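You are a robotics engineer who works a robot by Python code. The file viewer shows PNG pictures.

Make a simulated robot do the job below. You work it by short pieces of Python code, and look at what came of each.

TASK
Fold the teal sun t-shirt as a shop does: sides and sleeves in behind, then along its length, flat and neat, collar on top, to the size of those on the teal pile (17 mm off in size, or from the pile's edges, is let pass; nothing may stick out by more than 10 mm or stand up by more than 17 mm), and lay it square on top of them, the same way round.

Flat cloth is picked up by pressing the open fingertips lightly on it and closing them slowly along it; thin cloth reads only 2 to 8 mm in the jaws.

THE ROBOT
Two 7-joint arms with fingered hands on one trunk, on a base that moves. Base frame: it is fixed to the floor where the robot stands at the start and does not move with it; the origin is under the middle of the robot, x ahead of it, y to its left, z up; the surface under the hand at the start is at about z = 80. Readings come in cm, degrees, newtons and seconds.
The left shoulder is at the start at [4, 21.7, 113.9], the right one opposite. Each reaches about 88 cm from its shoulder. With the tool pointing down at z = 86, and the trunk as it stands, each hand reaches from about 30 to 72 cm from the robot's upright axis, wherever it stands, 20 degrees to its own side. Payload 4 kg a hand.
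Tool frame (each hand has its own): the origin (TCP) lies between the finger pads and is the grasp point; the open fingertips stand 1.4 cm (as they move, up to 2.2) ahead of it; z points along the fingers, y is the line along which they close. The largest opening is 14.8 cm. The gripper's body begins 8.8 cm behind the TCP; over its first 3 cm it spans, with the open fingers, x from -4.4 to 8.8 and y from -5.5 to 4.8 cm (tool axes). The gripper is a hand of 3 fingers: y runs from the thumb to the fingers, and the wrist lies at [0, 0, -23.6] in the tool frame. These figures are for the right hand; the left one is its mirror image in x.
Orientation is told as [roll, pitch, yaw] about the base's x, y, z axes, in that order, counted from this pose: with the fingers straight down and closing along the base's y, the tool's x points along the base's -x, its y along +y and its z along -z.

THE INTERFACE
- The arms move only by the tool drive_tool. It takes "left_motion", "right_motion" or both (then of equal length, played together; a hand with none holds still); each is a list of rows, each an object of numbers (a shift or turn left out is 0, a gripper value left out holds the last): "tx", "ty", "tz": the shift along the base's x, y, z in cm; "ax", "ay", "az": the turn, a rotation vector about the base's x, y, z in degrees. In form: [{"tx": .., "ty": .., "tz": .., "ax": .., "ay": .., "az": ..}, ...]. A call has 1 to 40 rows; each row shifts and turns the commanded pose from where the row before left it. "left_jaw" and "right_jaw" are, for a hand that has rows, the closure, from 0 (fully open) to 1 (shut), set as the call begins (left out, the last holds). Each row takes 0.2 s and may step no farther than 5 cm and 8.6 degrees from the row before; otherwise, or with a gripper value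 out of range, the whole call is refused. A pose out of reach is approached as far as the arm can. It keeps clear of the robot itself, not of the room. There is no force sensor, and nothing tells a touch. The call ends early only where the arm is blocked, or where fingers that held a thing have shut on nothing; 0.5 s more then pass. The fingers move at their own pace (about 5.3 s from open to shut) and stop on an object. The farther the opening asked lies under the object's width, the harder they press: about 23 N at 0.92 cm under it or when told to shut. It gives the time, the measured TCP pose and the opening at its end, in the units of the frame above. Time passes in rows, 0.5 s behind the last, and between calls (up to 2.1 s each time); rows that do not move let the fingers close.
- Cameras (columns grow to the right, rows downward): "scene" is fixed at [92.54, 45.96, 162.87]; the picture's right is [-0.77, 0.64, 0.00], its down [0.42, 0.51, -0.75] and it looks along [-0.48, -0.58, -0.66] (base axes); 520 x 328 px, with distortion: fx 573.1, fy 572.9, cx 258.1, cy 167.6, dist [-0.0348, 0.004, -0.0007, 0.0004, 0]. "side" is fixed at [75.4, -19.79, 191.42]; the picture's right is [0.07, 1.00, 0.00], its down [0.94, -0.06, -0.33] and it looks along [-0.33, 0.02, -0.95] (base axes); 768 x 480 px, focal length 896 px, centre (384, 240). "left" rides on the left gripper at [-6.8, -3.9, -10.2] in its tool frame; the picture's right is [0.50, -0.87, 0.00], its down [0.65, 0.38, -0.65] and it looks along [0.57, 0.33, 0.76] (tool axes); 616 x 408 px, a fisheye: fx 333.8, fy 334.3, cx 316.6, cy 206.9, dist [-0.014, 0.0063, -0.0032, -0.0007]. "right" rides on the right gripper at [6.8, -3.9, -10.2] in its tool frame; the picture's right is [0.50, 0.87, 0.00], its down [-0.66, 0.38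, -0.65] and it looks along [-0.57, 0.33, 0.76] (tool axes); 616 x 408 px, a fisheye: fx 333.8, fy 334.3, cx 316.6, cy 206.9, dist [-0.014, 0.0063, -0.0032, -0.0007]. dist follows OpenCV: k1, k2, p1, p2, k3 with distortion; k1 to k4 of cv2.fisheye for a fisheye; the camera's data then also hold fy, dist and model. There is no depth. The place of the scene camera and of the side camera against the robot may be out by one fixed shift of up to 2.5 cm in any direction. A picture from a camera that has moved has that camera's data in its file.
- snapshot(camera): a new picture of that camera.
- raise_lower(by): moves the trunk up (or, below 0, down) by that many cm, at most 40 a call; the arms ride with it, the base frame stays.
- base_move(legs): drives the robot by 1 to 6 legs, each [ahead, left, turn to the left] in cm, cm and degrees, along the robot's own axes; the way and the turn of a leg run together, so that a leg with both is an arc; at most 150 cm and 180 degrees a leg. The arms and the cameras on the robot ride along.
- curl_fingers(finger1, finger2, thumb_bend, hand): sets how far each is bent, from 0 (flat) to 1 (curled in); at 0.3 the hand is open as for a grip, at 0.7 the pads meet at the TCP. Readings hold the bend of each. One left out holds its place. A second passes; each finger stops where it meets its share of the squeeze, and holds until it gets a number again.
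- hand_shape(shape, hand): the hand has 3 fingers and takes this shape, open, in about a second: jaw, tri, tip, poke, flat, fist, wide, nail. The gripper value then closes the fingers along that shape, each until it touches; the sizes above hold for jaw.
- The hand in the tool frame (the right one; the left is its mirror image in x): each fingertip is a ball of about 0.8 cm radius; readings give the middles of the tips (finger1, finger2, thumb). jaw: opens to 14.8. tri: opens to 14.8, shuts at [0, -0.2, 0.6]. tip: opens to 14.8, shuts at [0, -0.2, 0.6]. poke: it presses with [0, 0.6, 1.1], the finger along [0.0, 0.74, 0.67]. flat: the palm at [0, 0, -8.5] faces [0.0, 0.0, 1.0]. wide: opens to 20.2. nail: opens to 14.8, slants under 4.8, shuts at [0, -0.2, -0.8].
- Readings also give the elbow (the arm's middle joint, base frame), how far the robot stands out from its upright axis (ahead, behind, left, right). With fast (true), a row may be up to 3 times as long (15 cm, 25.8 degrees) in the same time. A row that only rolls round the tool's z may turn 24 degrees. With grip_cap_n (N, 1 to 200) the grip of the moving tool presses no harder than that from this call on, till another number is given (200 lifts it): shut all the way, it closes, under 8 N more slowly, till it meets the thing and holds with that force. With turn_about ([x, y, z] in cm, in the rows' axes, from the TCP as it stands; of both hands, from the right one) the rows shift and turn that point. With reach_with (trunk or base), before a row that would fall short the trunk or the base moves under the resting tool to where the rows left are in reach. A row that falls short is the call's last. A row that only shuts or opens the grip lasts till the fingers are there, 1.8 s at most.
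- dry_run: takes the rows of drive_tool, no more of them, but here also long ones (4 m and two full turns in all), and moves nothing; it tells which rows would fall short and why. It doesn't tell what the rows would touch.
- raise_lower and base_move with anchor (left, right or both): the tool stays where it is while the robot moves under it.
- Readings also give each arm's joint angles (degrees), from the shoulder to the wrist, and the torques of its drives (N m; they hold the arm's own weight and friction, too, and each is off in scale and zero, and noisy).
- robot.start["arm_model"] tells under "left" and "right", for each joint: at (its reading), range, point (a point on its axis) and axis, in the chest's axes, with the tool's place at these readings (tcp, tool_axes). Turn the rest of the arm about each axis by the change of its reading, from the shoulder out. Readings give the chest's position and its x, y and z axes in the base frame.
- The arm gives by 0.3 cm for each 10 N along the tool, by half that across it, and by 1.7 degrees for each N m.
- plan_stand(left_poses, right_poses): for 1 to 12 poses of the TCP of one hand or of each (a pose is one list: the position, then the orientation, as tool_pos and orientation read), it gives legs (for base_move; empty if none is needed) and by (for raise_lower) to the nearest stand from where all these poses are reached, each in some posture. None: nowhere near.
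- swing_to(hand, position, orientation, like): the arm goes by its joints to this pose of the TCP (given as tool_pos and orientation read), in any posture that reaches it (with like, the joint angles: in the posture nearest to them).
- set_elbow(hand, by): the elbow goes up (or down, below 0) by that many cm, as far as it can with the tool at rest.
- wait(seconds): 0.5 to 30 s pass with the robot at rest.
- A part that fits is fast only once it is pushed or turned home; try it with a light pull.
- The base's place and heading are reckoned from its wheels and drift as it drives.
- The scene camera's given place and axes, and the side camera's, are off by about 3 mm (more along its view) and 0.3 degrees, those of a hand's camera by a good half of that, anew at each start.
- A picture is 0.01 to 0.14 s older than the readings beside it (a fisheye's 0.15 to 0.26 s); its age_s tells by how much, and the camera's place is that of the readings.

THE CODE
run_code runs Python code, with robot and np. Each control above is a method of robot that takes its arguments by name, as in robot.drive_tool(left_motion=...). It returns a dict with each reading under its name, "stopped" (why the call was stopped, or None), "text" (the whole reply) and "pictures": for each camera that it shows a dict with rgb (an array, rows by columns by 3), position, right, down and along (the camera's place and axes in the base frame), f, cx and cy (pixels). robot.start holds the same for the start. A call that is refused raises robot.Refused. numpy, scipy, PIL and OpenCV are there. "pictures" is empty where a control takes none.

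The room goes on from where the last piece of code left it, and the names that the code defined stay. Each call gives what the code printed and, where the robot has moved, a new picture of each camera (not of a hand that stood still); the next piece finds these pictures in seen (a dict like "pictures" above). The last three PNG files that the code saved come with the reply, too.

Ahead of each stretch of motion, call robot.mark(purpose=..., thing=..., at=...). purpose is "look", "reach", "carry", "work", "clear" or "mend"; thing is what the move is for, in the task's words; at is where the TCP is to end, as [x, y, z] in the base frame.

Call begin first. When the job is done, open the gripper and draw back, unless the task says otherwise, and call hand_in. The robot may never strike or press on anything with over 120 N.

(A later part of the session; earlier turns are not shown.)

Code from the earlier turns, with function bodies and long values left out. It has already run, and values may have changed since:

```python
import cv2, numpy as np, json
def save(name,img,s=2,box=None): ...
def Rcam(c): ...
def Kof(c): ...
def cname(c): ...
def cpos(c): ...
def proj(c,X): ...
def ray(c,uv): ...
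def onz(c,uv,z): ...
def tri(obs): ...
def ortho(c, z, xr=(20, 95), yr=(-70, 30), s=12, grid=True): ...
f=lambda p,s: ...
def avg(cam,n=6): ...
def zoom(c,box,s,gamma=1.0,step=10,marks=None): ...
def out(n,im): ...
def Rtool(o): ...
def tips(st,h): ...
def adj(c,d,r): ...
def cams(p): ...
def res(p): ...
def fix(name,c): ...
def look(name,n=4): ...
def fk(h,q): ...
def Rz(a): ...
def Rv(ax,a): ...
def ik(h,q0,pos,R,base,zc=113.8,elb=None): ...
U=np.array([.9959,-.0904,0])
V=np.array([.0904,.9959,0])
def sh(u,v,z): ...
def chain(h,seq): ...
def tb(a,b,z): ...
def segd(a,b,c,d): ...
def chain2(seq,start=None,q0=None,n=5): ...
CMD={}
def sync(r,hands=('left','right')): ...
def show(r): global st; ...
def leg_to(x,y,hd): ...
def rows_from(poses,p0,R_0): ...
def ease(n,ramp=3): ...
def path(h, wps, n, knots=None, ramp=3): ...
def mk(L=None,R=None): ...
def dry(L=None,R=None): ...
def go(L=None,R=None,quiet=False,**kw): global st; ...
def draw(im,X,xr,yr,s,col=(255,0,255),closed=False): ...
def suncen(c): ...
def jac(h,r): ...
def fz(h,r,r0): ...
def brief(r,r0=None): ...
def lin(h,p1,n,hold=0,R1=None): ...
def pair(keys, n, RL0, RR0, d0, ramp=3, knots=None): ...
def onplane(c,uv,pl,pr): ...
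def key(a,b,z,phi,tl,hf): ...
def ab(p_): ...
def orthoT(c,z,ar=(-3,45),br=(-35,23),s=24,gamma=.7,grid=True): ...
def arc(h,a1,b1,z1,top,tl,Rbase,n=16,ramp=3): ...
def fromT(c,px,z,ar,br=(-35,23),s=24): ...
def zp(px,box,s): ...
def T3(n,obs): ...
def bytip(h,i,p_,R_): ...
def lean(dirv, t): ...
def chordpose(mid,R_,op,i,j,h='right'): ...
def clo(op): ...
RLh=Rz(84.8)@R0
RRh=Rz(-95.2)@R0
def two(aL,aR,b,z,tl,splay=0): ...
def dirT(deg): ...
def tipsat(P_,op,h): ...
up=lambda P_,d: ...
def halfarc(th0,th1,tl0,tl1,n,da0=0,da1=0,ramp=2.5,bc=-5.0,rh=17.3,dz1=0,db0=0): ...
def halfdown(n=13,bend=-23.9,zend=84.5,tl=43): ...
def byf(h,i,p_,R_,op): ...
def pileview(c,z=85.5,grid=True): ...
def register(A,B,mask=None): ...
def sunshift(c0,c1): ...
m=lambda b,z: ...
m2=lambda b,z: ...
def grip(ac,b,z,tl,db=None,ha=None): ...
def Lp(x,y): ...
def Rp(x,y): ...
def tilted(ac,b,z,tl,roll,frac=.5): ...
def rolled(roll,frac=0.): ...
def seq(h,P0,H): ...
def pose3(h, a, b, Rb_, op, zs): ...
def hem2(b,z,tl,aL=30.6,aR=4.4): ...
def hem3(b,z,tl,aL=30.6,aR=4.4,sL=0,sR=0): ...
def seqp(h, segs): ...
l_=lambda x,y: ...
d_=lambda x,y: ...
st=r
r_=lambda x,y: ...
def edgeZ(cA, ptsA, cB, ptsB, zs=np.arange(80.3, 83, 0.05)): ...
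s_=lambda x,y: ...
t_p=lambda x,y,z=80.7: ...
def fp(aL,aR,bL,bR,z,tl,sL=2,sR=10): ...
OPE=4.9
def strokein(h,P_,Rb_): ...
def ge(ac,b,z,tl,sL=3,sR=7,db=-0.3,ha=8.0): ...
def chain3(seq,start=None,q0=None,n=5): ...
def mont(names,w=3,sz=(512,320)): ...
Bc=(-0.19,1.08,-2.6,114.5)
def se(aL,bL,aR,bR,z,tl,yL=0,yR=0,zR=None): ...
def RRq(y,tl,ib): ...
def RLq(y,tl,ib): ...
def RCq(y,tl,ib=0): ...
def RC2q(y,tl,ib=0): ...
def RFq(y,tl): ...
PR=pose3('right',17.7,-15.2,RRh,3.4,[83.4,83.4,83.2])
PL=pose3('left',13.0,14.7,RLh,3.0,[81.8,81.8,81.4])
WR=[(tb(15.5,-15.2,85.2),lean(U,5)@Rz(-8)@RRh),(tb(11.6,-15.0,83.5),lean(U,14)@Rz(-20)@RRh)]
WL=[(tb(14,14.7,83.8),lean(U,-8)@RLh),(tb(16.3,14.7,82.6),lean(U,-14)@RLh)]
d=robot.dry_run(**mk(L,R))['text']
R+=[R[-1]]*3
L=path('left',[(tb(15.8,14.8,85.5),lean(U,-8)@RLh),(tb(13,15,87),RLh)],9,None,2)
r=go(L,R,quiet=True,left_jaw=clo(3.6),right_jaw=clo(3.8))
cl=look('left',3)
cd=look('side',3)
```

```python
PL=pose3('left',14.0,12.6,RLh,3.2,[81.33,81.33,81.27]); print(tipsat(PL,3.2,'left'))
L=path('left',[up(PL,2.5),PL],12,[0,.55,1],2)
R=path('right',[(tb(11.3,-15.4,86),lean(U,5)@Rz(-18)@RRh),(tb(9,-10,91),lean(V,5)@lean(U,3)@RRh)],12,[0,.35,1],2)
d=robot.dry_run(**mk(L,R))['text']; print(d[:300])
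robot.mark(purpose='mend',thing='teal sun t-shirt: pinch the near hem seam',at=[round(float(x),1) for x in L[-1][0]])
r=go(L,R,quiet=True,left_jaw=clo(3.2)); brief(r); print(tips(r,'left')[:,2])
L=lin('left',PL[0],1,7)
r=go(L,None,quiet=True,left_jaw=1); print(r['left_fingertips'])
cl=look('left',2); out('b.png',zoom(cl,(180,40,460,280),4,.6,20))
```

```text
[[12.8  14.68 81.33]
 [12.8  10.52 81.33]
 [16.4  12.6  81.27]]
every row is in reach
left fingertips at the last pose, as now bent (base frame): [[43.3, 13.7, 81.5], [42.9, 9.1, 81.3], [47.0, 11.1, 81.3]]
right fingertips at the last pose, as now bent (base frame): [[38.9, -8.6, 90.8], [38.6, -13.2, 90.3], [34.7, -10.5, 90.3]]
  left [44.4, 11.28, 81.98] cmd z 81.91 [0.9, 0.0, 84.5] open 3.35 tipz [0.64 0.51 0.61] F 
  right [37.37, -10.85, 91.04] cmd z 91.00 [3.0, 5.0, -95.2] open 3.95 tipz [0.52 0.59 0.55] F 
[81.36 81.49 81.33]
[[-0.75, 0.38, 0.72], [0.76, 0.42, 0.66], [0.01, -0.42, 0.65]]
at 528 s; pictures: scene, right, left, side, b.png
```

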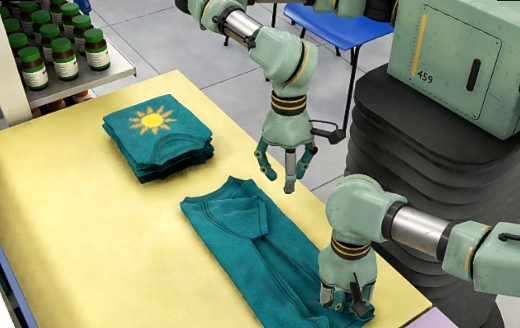

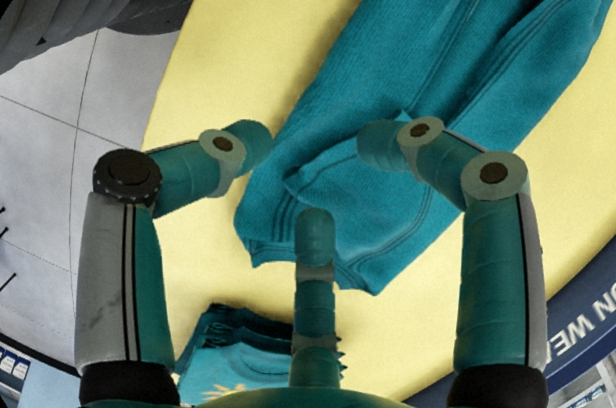

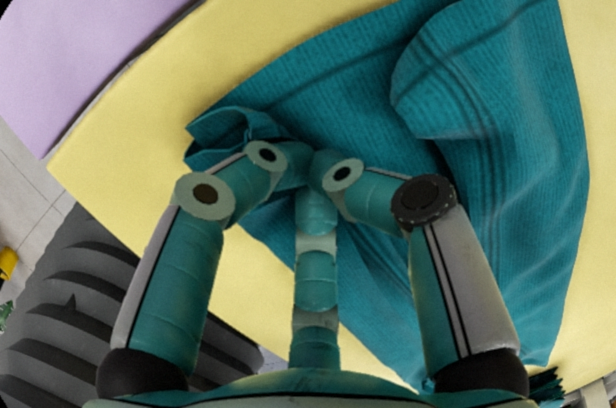

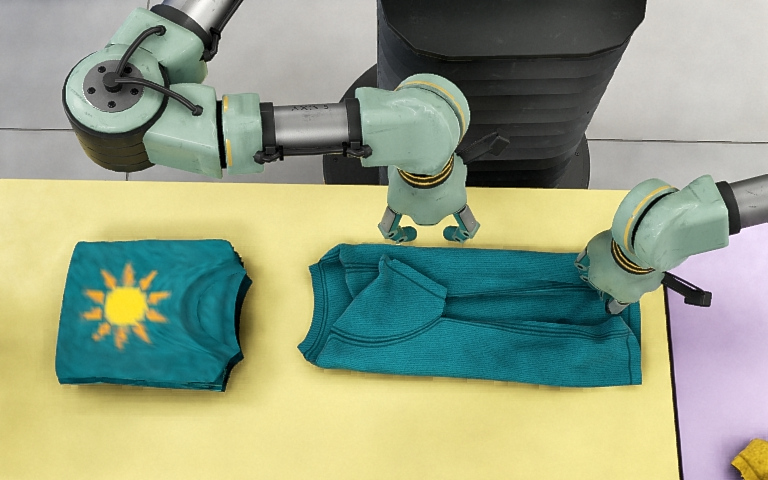

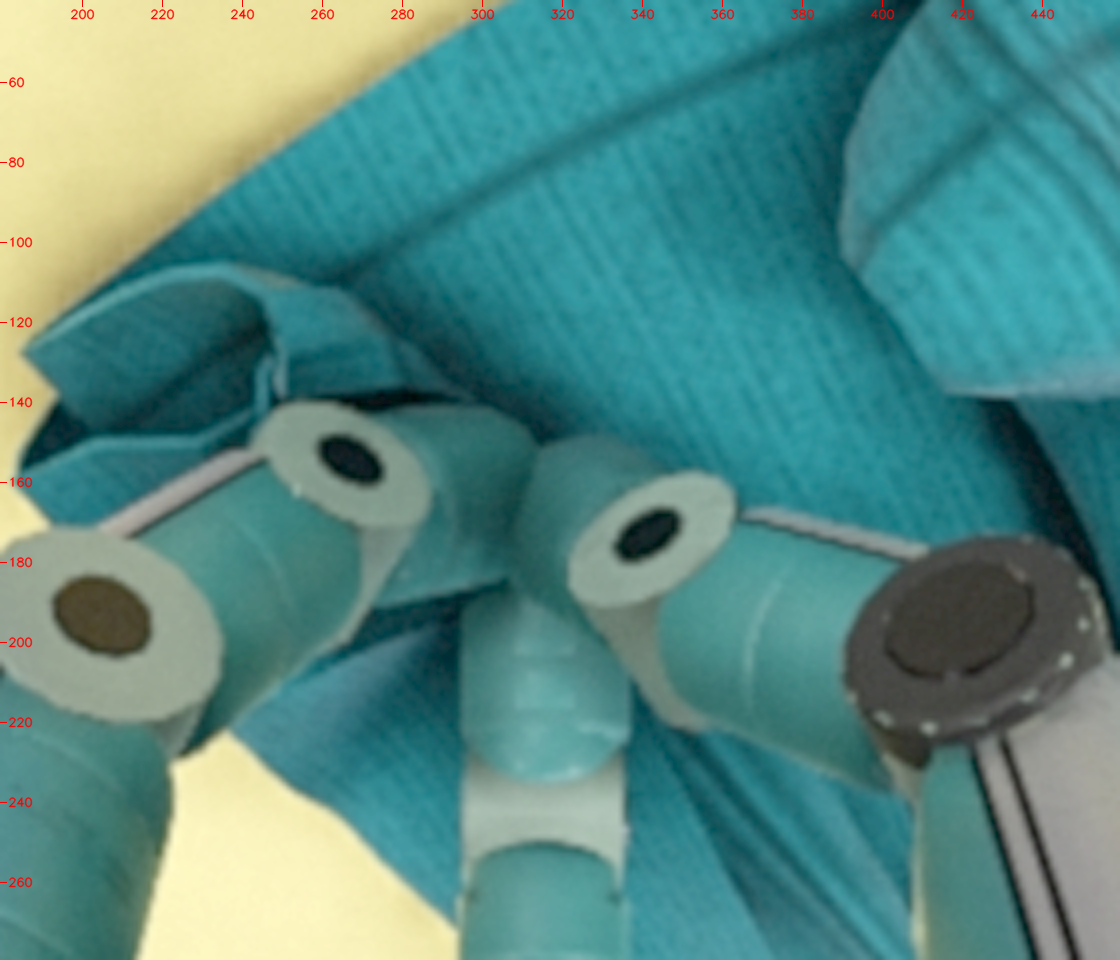

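```python
import inspect
cd=look('side'); cs=look('scene'); cl=look('left'); cr=look('right')
out('a.png',orthoT(cd,80.8,(0,35),(-58,23),14))
out('b.png',np.vstack([zoom(cl,(0,0,616,408),1.5,.7,0),zoom(cr,(0,0,616,408),1.5,.7,0)]))
out('c.png',zoom(cs,(0,0,520,328),2.2,.7,0))
show(st)
```

```text
t 527.8 stopped None base [-0.19, 1.08, -2.6] chest z 114.01
  left [44.37, 11.28, 82.06] [0.9, 0.1, 84.5] cmd [44.44 11.28 81.91] open 0.0 bend [0.69, 0.69, 0.7]
    q [88.5, 31.5, -103.8, 111.2, -123.2, 91.9, 50.3] tq [9.02, 0.03, 9.26, 0.15, 0.11, 0.02, -0.2] elb [38.1, 37.7, 112.5]
    tips [[-0.75, 0.38, 0.72], [0.76, 0.42, 0.66], [0.01, -0.42, 0.65]] z [81.34 81.41 81.4 ]
  right [37.37, -10.87, 91.05] [3.0, 4.9, -95.2] cmd [ 37.41 -10.77  91.  ] open 3.95 bend [0.6, 0.6, 0.59]
    q [96.3, 34.9, -96.3, 130.1, -120.8, 96.1, -111.0] tq [13.76, -0.18, 5.81, 0.77, 0.11, -0.13, -0.24] elb [33.5, -40.5, 117.2]
    tips [[2.26, 1.34, 0.52], [-2.4, 1.46, 0.59], [0.0, -2.7, 0.55]] z [90.8  90.33 90.36]
at 528 s; pictures: a.png, b.png, c.png
```

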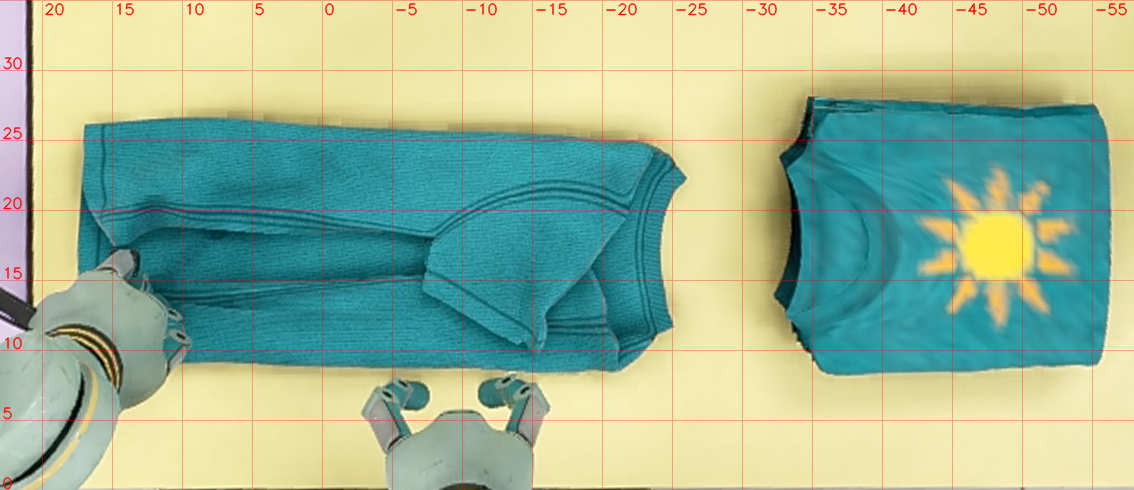

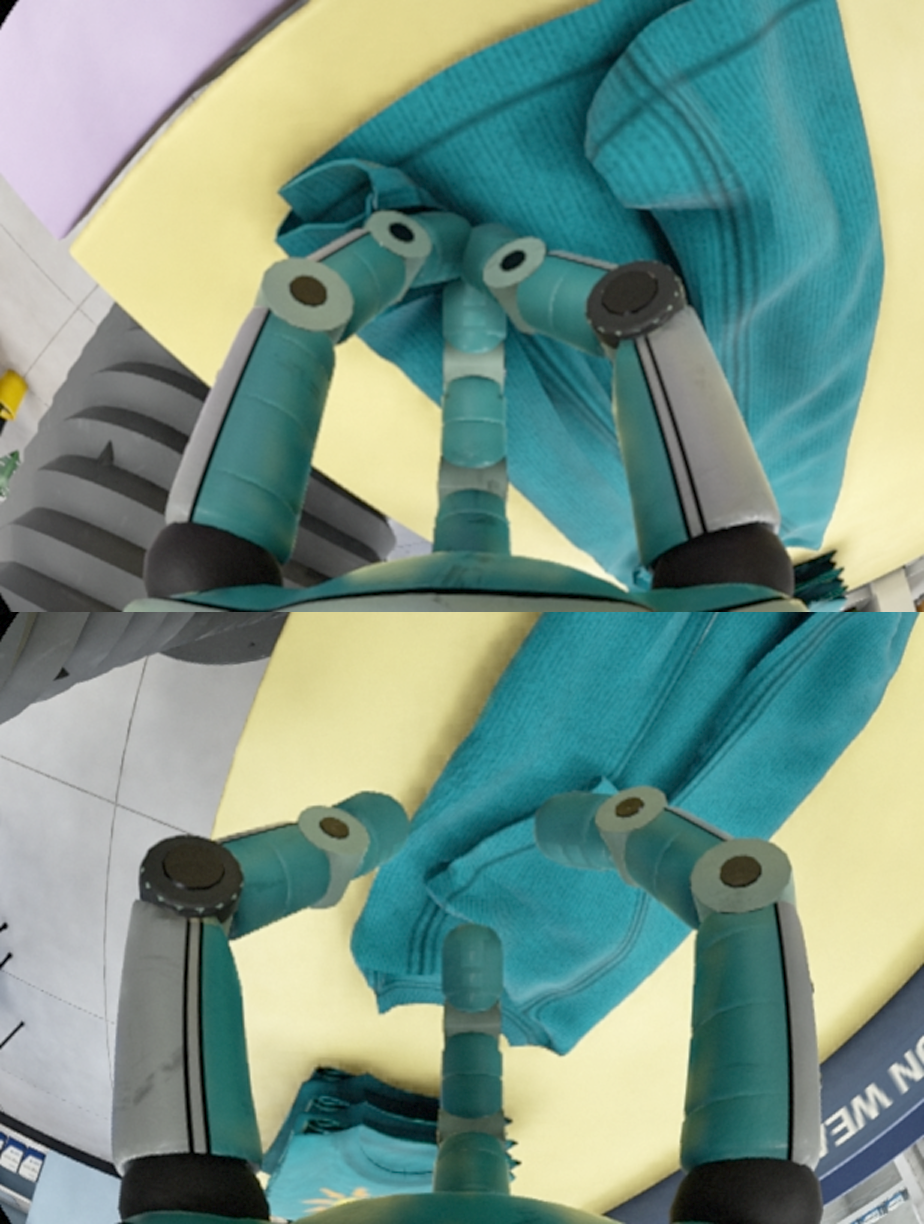

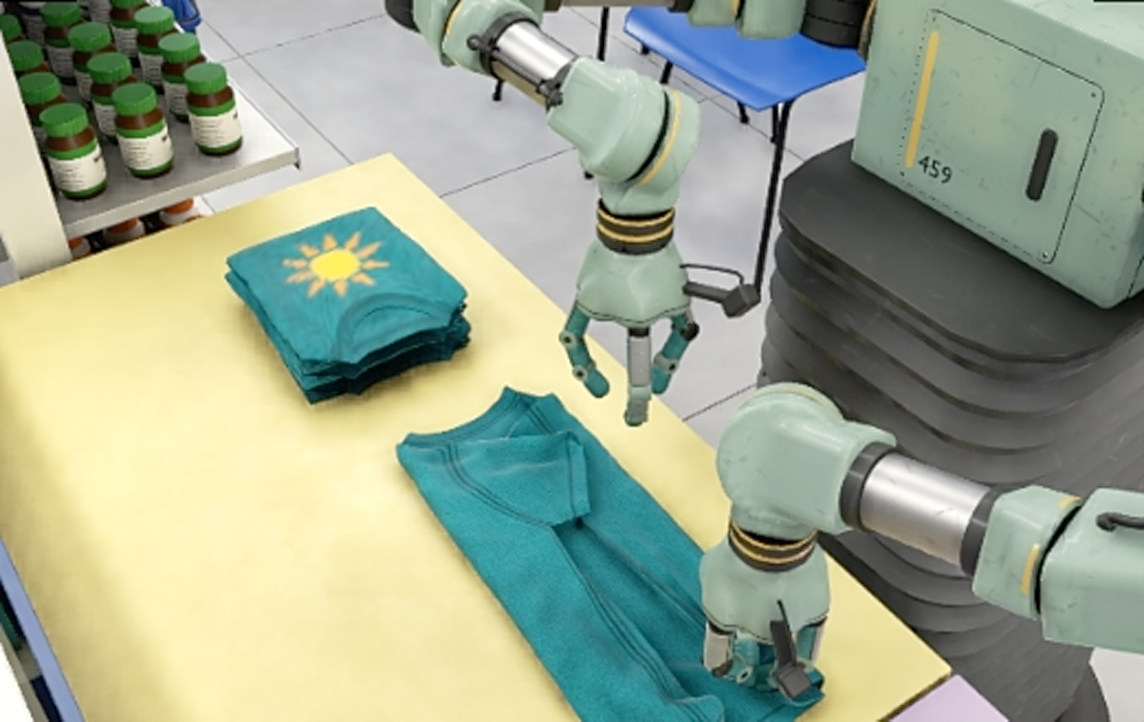

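```python
p0,R0=CMD['left']; print(ab(p0))
tg=tb(16.2,12.6,83.2)
robot.mark(purpose='work',thing='teal sun t-shirt: near side flap',at=tg.round(1).tolist())
L=path('left',[(tb(14.6,12.6,83.2),R0),(tg,R0)],8,[0,.5,1],2)
r=go(L)
cd=look('side'); cs=look('scene'); cl=look('left')
out('a.png',orthoT(cd,80.8,(0,35),(-30,23),20))
out('b.png',zoom(cl,(60,0,560,340),2.2,.7,0))
out('c.png',zoom(cs,(240,200,420,328),6,.7,0))
```

```text
[14.01 12.6  81.91]
t 529.8 stopped None base [-0.19, 1.08, -2.6] chest z 114.01
  left [46.62, 11.13, 83.21] [0.9, 0.0, 84.5] cmd [46.62 11.08 83.2 ] open 0.0 bend [0.69, 0.69, 0.7]
    q [90.0, 30.5, -103.3, 106.6, -120.8, 92.5, 45.9] tq [10.01, -0.67, 10.65, -0.22, 0.25, 0.0, -0.2] elb [38.4, 37.1, 113.4]
    tips [[-0.69, 0.33, 0.74], [0.78, 0.24, 0.67], [0.01, -0.42, 0.65]] z [82.49 82.53 82.55]
  right [37.39, -10.87, 91.04] [3.0, 4.9, -95.2] cmd [ 37.41 -10.77  91.  ] open 3.95 bend [0.6, 0.6, 0.59]
    q [96.3, 35.0, -96.3, 130.1, -120.8, 96.1, -111.0] tq [13.96, -0.15, 5.74, 0.74, 0.08, -0.11, -0.24] elb [33.5, -40.5, 117.2]
    tips [[2.26, 1.34, 0.52], [-2.4, 1.46, 0.59], [0.0, -2.7, 0.55]] z [90.57 90.72 90.21]
at 530 s; pictures: scene, left, side, a.png, b.png, c.png
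```

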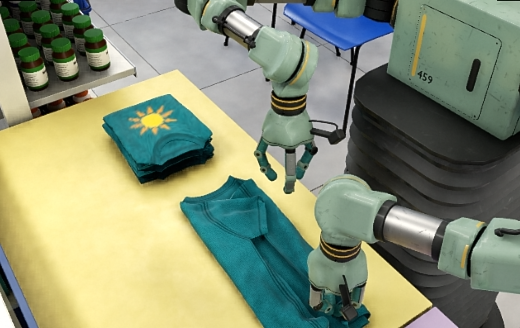

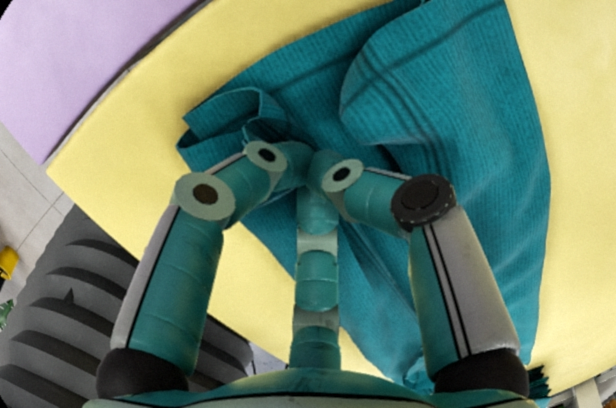

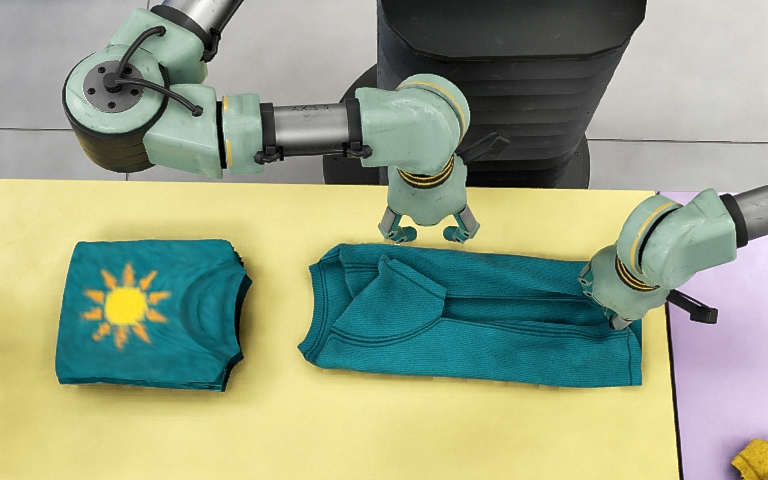

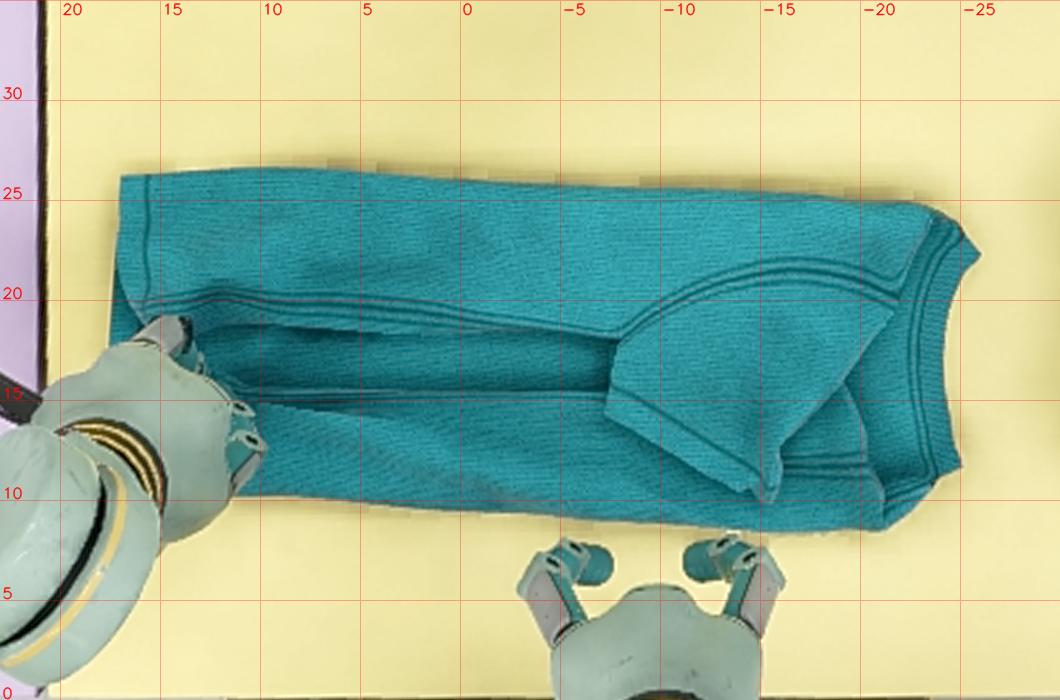

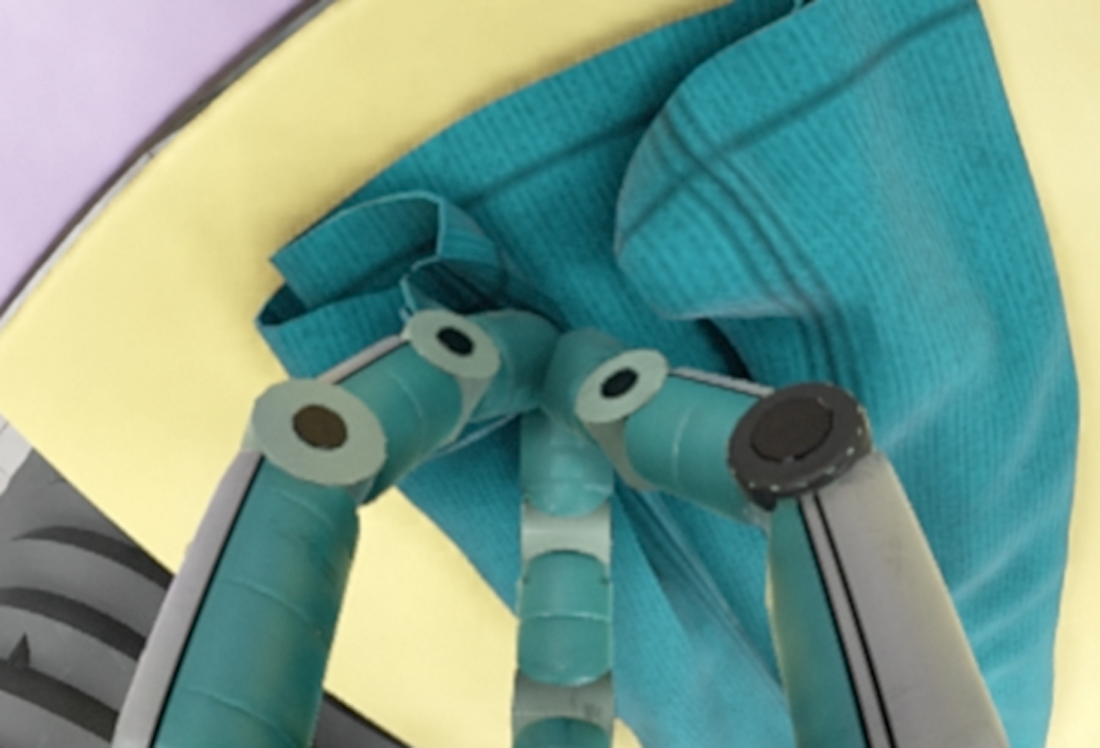

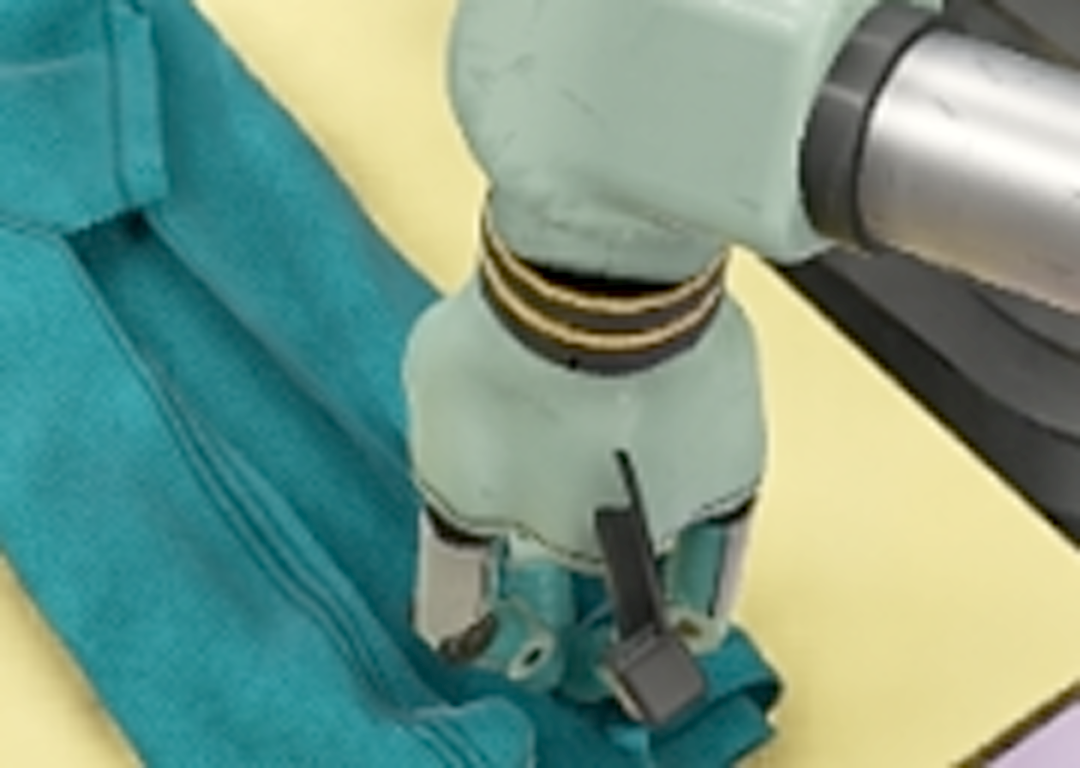

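```python
print(np.array([ab(t) for t in tips(st,'left')]))
print(tipsat(CMD['left'],3.2,'left'))
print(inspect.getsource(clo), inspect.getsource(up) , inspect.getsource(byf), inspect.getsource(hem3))
print(OPE, Bc)
T3('nearfold1',[(cl,(60+272/2.2,260/2.2)),(cs,(240+770/6,200+725/6))])
T3('nearfold2',[(cl,(60+258/2.2,322/2.2)),(cs,(240+782/6,200+688/6))])
for uv in [(60+272/2.2,260/2.2),(60+258/2.2,322/2.2),(60+430/2.2,195/2.2)]:
    print([ab(onz(cl,uv,z)) for z in (80.3,81,82)])
```

```text
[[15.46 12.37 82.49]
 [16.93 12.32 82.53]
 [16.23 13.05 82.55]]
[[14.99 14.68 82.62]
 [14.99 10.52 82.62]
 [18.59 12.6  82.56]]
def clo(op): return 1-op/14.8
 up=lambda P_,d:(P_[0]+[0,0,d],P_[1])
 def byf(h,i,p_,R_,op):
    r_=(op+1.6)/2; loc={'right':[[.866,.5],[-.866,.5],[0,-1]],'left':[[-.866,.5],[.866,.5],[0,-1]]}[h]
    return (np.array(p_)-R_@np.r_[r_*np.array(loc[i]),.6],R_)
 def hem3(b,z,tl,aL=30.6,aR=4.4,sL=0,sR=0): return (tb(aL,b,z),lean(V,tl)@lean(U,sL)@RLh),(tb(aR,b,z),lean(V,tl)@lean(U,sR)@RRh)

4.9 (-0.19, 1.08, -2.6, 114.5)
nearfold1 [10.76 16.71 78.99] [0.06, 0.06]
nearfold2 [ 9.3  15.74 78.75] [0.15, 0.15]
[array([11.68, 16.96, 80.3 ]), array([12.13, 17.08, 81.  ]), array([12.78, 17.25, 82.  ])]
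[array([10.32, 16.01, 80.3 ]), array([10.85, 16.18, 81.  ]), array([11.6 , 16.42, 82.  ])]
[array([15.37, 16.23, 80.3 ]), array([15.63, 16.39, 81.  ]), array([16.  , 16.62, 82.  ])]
at 530 s; pictures: none, as the robot has not moved
```

```python
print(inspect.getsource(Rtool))
R0=np.diag([-1.,1,-1])
print(np.array([ab(t) for t in tips(st,'left')]))
print(Rtool(st['left_orientation']).round(2), CMD['left'][1].round(2))
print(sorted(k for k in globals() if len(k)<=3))
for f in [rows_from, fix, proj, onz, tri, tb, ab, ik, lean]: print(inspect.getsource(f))
```

```text
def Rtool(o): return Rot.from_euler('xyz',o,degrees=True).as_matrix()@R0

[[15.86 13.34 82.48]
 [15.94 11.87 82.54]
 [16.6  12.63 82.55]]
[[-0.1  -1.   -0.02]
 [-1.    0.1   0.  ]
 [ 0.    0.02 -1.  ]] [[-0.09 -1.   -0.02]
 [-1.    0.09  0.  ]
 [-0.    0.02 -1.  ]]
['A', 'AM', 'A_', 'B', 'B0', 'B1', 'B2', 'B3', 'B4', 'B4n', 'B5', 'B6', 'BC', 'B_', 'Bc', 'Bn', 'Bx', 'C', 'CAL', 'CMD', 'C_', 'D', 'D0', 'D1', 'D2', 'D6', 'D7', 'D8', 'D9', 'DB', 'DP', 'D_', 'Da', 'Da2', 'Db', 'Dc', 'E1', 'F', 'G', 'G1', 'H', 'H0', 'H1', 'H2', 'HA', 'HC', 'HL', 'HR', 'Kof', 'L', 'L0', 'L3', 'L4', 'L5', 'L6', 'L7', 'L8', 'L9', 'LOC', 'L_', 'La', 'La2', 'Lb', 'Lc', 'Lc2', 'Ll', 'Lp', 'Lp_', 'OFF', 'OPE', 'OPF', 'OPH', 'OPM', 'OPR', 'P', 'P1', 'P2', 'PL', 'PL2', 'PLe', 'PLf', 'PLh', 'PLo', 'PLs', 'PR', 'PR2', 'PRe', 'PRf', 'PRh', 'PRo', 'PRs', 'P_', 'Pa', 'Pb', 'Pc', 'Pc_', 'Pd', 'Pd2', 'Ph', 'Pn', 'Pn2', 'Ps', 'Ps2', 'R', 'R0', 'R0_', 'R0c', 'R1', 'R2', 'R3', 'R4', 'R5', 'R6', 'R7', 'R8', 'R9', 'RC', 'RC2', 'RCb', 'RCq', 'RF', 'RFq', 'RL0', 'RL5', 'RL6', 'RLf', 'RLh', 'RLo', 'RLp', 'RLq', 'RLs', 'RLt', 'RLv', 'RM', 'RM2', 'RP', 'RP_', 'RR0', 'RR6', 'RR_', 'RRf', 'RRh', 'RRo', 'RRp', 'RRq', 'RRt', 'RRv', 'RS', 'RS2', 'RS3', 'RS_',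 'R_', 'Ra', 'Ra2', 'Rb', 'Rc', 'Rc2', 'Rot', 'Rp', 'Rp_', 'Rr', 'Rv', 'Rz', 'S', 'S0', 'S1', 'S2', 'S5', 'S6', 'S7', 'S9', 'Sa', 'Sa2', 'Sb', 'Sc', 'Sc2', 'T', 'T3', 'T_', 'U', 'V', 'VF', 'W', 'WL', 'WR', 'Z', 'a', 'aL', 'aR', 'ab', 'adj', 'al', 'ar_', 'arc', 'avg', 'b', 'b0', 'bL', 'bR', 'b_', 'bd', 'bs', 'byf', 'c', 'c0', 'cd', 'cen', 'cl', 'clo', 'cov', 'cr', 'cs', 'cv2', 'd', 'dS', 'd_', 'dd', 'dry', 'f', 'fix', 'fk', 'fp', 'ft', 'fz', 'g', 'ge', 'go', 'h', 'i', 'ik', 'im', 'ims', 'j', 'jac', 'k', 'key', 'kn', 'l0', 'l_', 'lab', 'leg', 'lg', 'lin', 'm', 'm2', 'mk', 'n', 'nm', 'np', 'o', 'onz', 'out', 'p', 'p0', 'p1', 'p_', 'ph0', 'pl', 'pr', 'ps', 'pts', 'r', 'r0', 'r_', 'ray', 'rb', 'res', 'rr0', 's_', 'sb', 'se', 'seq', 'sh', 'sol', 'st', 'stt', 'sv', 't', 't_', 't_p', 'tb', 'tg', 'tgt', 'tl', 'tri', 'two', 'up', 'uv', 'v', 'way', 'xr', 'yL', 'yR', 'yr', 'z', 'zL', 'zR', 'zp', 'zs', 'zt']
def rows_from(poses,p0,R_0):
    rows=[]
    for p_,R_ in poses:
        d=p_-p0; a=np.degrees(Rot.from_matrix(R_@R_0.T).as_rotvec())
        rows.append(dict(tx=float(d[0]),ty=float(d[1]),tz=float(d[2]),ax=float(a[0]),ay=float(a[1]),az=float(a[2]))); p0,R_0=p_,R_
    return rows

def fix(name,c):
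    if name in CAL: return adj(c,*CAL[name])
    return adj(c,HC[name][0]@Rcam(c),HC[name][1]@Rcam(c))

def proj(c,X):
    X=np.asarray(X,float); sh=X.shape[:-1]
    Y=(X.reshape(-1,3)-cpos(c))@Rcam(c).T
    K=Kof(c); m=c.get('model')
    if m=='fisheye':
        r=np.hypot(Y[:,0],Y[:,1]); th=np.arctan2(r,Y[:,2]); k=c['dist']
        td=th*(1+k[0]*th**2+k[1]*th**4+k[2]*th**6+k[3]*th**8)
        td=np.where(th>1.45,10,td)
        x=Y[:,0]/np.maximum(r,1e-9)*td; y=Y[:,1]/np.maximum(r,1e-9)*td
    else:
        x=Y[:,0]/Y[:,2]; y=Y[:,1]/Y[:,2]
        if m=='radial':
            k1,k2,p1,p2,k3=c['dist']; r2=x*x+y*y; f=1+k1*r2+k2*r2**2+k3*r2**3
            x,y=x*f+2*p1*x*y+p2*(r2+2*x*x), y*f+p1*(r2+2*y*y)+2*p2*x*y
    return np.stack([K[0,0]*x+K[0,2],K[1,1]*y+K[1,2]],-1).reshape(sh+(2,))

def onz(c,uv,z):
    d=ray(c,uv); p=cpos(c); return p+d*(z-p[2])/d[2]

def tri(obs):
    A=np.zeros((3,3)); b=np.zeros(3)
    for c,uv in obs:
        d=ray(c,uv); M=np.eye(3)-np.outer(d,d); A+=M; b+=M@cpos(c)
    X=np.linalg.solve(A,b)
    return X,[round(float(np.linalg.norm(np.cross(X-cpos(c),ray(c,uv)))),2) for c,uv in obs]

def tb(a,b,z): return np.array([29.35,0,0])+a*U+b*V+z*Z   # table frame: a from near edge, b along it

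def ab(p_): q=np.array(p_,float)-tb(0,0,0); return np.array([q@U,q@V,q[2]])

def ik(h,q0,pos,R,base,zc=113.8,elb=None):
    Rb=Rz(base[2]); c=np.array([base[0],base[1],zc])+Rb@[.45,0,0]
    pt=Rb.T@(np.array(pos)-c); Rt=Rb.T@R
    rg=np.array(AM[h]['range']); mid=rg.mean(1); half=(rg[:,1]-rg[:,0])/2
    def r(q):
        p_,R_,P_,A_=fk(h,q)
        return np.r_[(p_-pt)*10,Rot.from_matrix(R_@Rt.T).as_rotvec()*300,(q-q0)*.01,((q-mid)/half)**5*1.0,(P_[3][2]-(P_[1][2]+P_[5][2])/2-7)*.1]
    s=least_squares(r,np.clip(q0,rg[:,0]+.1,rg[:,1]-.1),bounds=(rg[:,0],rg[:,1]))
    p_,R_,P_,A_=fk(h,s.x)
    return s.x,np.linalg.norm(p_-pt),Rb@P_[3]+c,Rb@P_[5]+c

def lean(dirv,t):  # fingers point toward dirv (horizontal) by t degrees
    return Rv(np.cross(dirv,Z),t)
at 530 s; pictures: none, as the robot has not moved
```

```python
pL_,RL_=CMD['left']
robot.mark(purpose='work',thing='teal sun t-shirt: near side flap',at=tb(16.3,12.6,82.3).round(1).tolist())
r=go(path('left',[(tb(16.3,12.6,82.3),RL_)],3,None,1),quiet=True)
robot.mark(purpose='clear',thing='teal sun t-shirt: near side flap',at=tb(16.6,12.6,84.5).round(1).tolist())
L=lin('left',tb(16.5,12.6,82.5),4)+[(tb(16.55,12.6,83.0),RL_),(tb(16.6,12.6,83.7),RL_),(tb(16.6,12.6,84.5),RL_)]
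r=go(L,left_jaw=clo(3.0))
cl=look('left')
HL_=(tb(25.3,14.6,88),lean(-U,5)@RLh); HR_=(tb(11.2,14.0,88),lean(U,9)@RRh)
chain3([('hov',HL_,HR_,Bc)])
L=path('left',[(tb(19,13,87.5),RL_),HL_],14,[0,.35,1],2.5); R=path('right',[HR_],14,None,2.5)
dry(L,R)
out('b.png',zoom(cl,(60,0,560,340),2.2,.7,0))
```

```text
t 533.3 stopped None base [-0.19, 1.08, -2.6] chest z 114.01
  left [47.0, 11.11, 84.52] [0.9, 0.1, 84.5] cmd [47.02 11.05 84.5 ] open 3.14 bend [0.62, 0.62, 0.62]
    q [91.4, 30.5, -102.7, 106.2, -119.6, 93.5, 44.7] tq [10.54, -0.92, 10.97, -0.51, 0.35, 0.12, -0.22] elb [38.5, 37.1, 114.2]
    tips [[-1.98, 1.04, 0.5], [1.96, 1.28, 0.52], [0.01, -2.35, 0.59]] z [84.03 84.02 83.89]
  right [37.38, -10.87, 91.04] [3.0, 4.9, -95.2] cmd [ 37.41 -10.77  91.  ] open 3.95 bend [0.6, 0.6, 0.59]
    q [96.3, 35.0, -96.3, 130.1, -120.8, 96.1, -111.0] tq [13.7, -0.17, 5.79, 0.46, 0.07, -0.1, -0.24] elb [33.5, -40.5, 117.2]
    tips [[2.26, 1.34, 0.52], [-2.4, 1.46, 0.59], [0.0, -2.7, 0.55]] z [90.79 90.32 90.35]
hov    | l q[  98.   22. -111.   77. -103.   93.   21.] e0.0 elb[  8.  33. 118.] r54 | r q[  98.   -9. -105.   93. -118.   90. -102.] e0.0 elb[ 10. -13. 119.] r49 gap 14
every row is in reach
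left fingertips at the last pose, as now bent (base frame): [[54.9, 14.4, 87.6], [54.4, 10.4, 87.5], [58.2, 12.1, 87.2]]
right fingertips at the last pose, as now bent (base frame): [[43.3, 15.1, 87.7], [43.0, 10.5, 87.6], [39.2, 13.1, 87.0]]
at 533 s; pictures: scene, left, side, b.png
```

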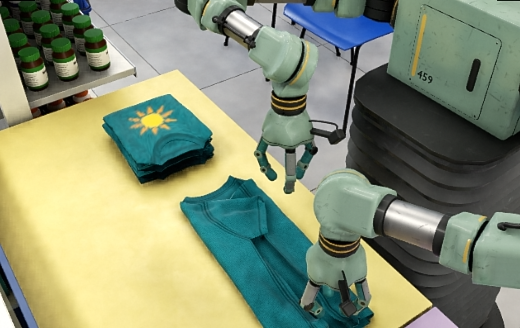

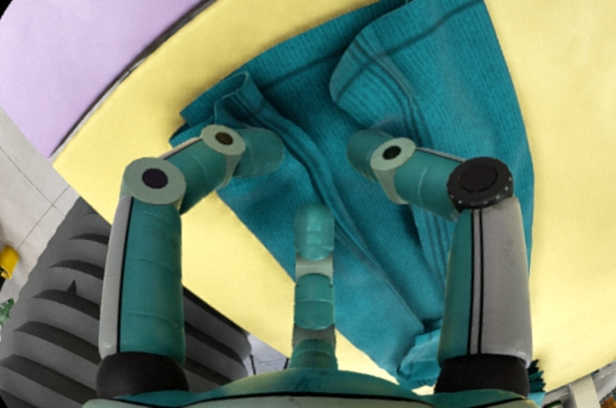

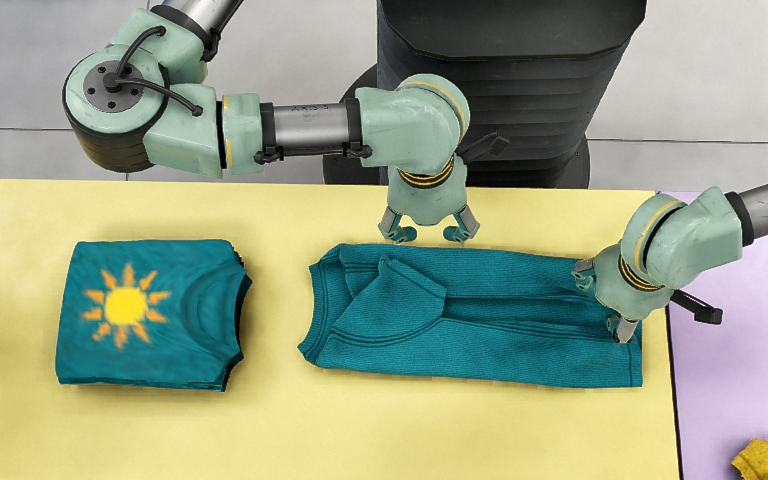

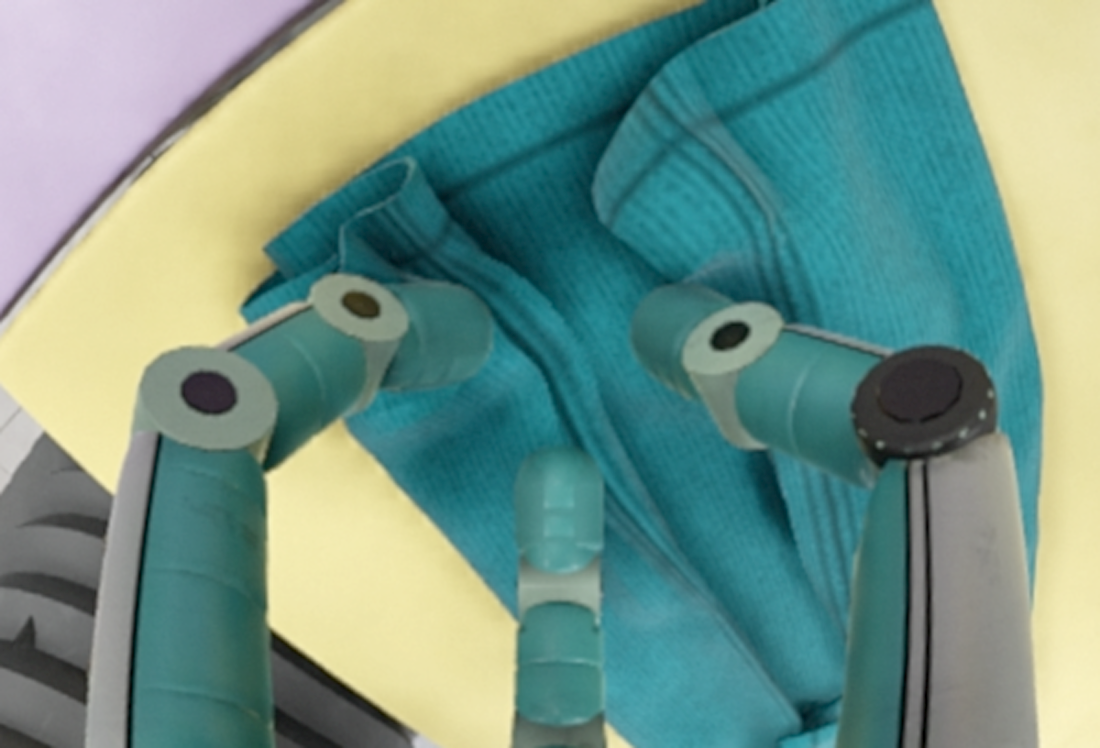

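```python
robot.mark(purpose='reach',thing='teal sun t-shirt: hem corners',at=HL_[0].round(1).tolist())
HR1=(tb(10.5,7.0,89.5),lean(U,6)@RRh)
L=path('left',[(tb(19,13,87.3),RL_),HL_],11,[0,.35,1],2.5); R=path('right',[HR1],11,None,2.5)
r=go(L,R,right_jaw=clo(3.0))
cd=look('side'); cs=look('scene'); cl=look('left'); cr=look('right')
out('a.png',orthoT(cd,80.6,(0,35),(-30,23),20))
out('b.png',np.vstack([orthoT(cl,80.6,(5,30),(0,22),30),]))
out('c.png',np.hstack([zoom(cr,(100,0,560,340),2.2,.7,0)]))
```

```text
t 536.6 stopped None base [-0.19, 1.08, -2.6] chest z 114.23
  left [55.9, 12.32, 87.96] [4.9, -0.2, 84.6] cmd [55.87 12.25 88.  ] open 3.05 bend [0.62, 0.62, 0.62]
    q [95.1, 23.9, -104.1, 79.2, -109.9, 98.9, 20.4] tq [11.54, -0.93, 10.46, -1.63, 0.26, 0.01, -0.14] elb [39.8, 33.2, 116.7]
    tips [[-1.98, 1.04, 0.5], [1.96, 1.28, 0.52], [-0.04, -2.3, 0.62]] z [87.56 87.54 87.15]
  right [40.37, 5.92, 89.47] [6.0, -0.1, -95.2] cmd [40.44  6.02 89.5 ] open 2.95 bend [0.62, 0.62, 0.62]
    q [95.2, 3.4, -97.8, 107.0, -124.1, 100.0, -104.2] tq [14.92, 1.24, 6.02, 0.67, 0.01, -0.05, -0.22] elb [39.4, -21.5, 117.2]
    tips [[1.91, 1.07, 0.61], [-1.98, 1.12, 0.66], [-0.03, -2.29, 0.6]] z [88.97 88.93 88.63]
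at 537 s; pictures: scene, right, left, side, a.png, b.png, c.png
```

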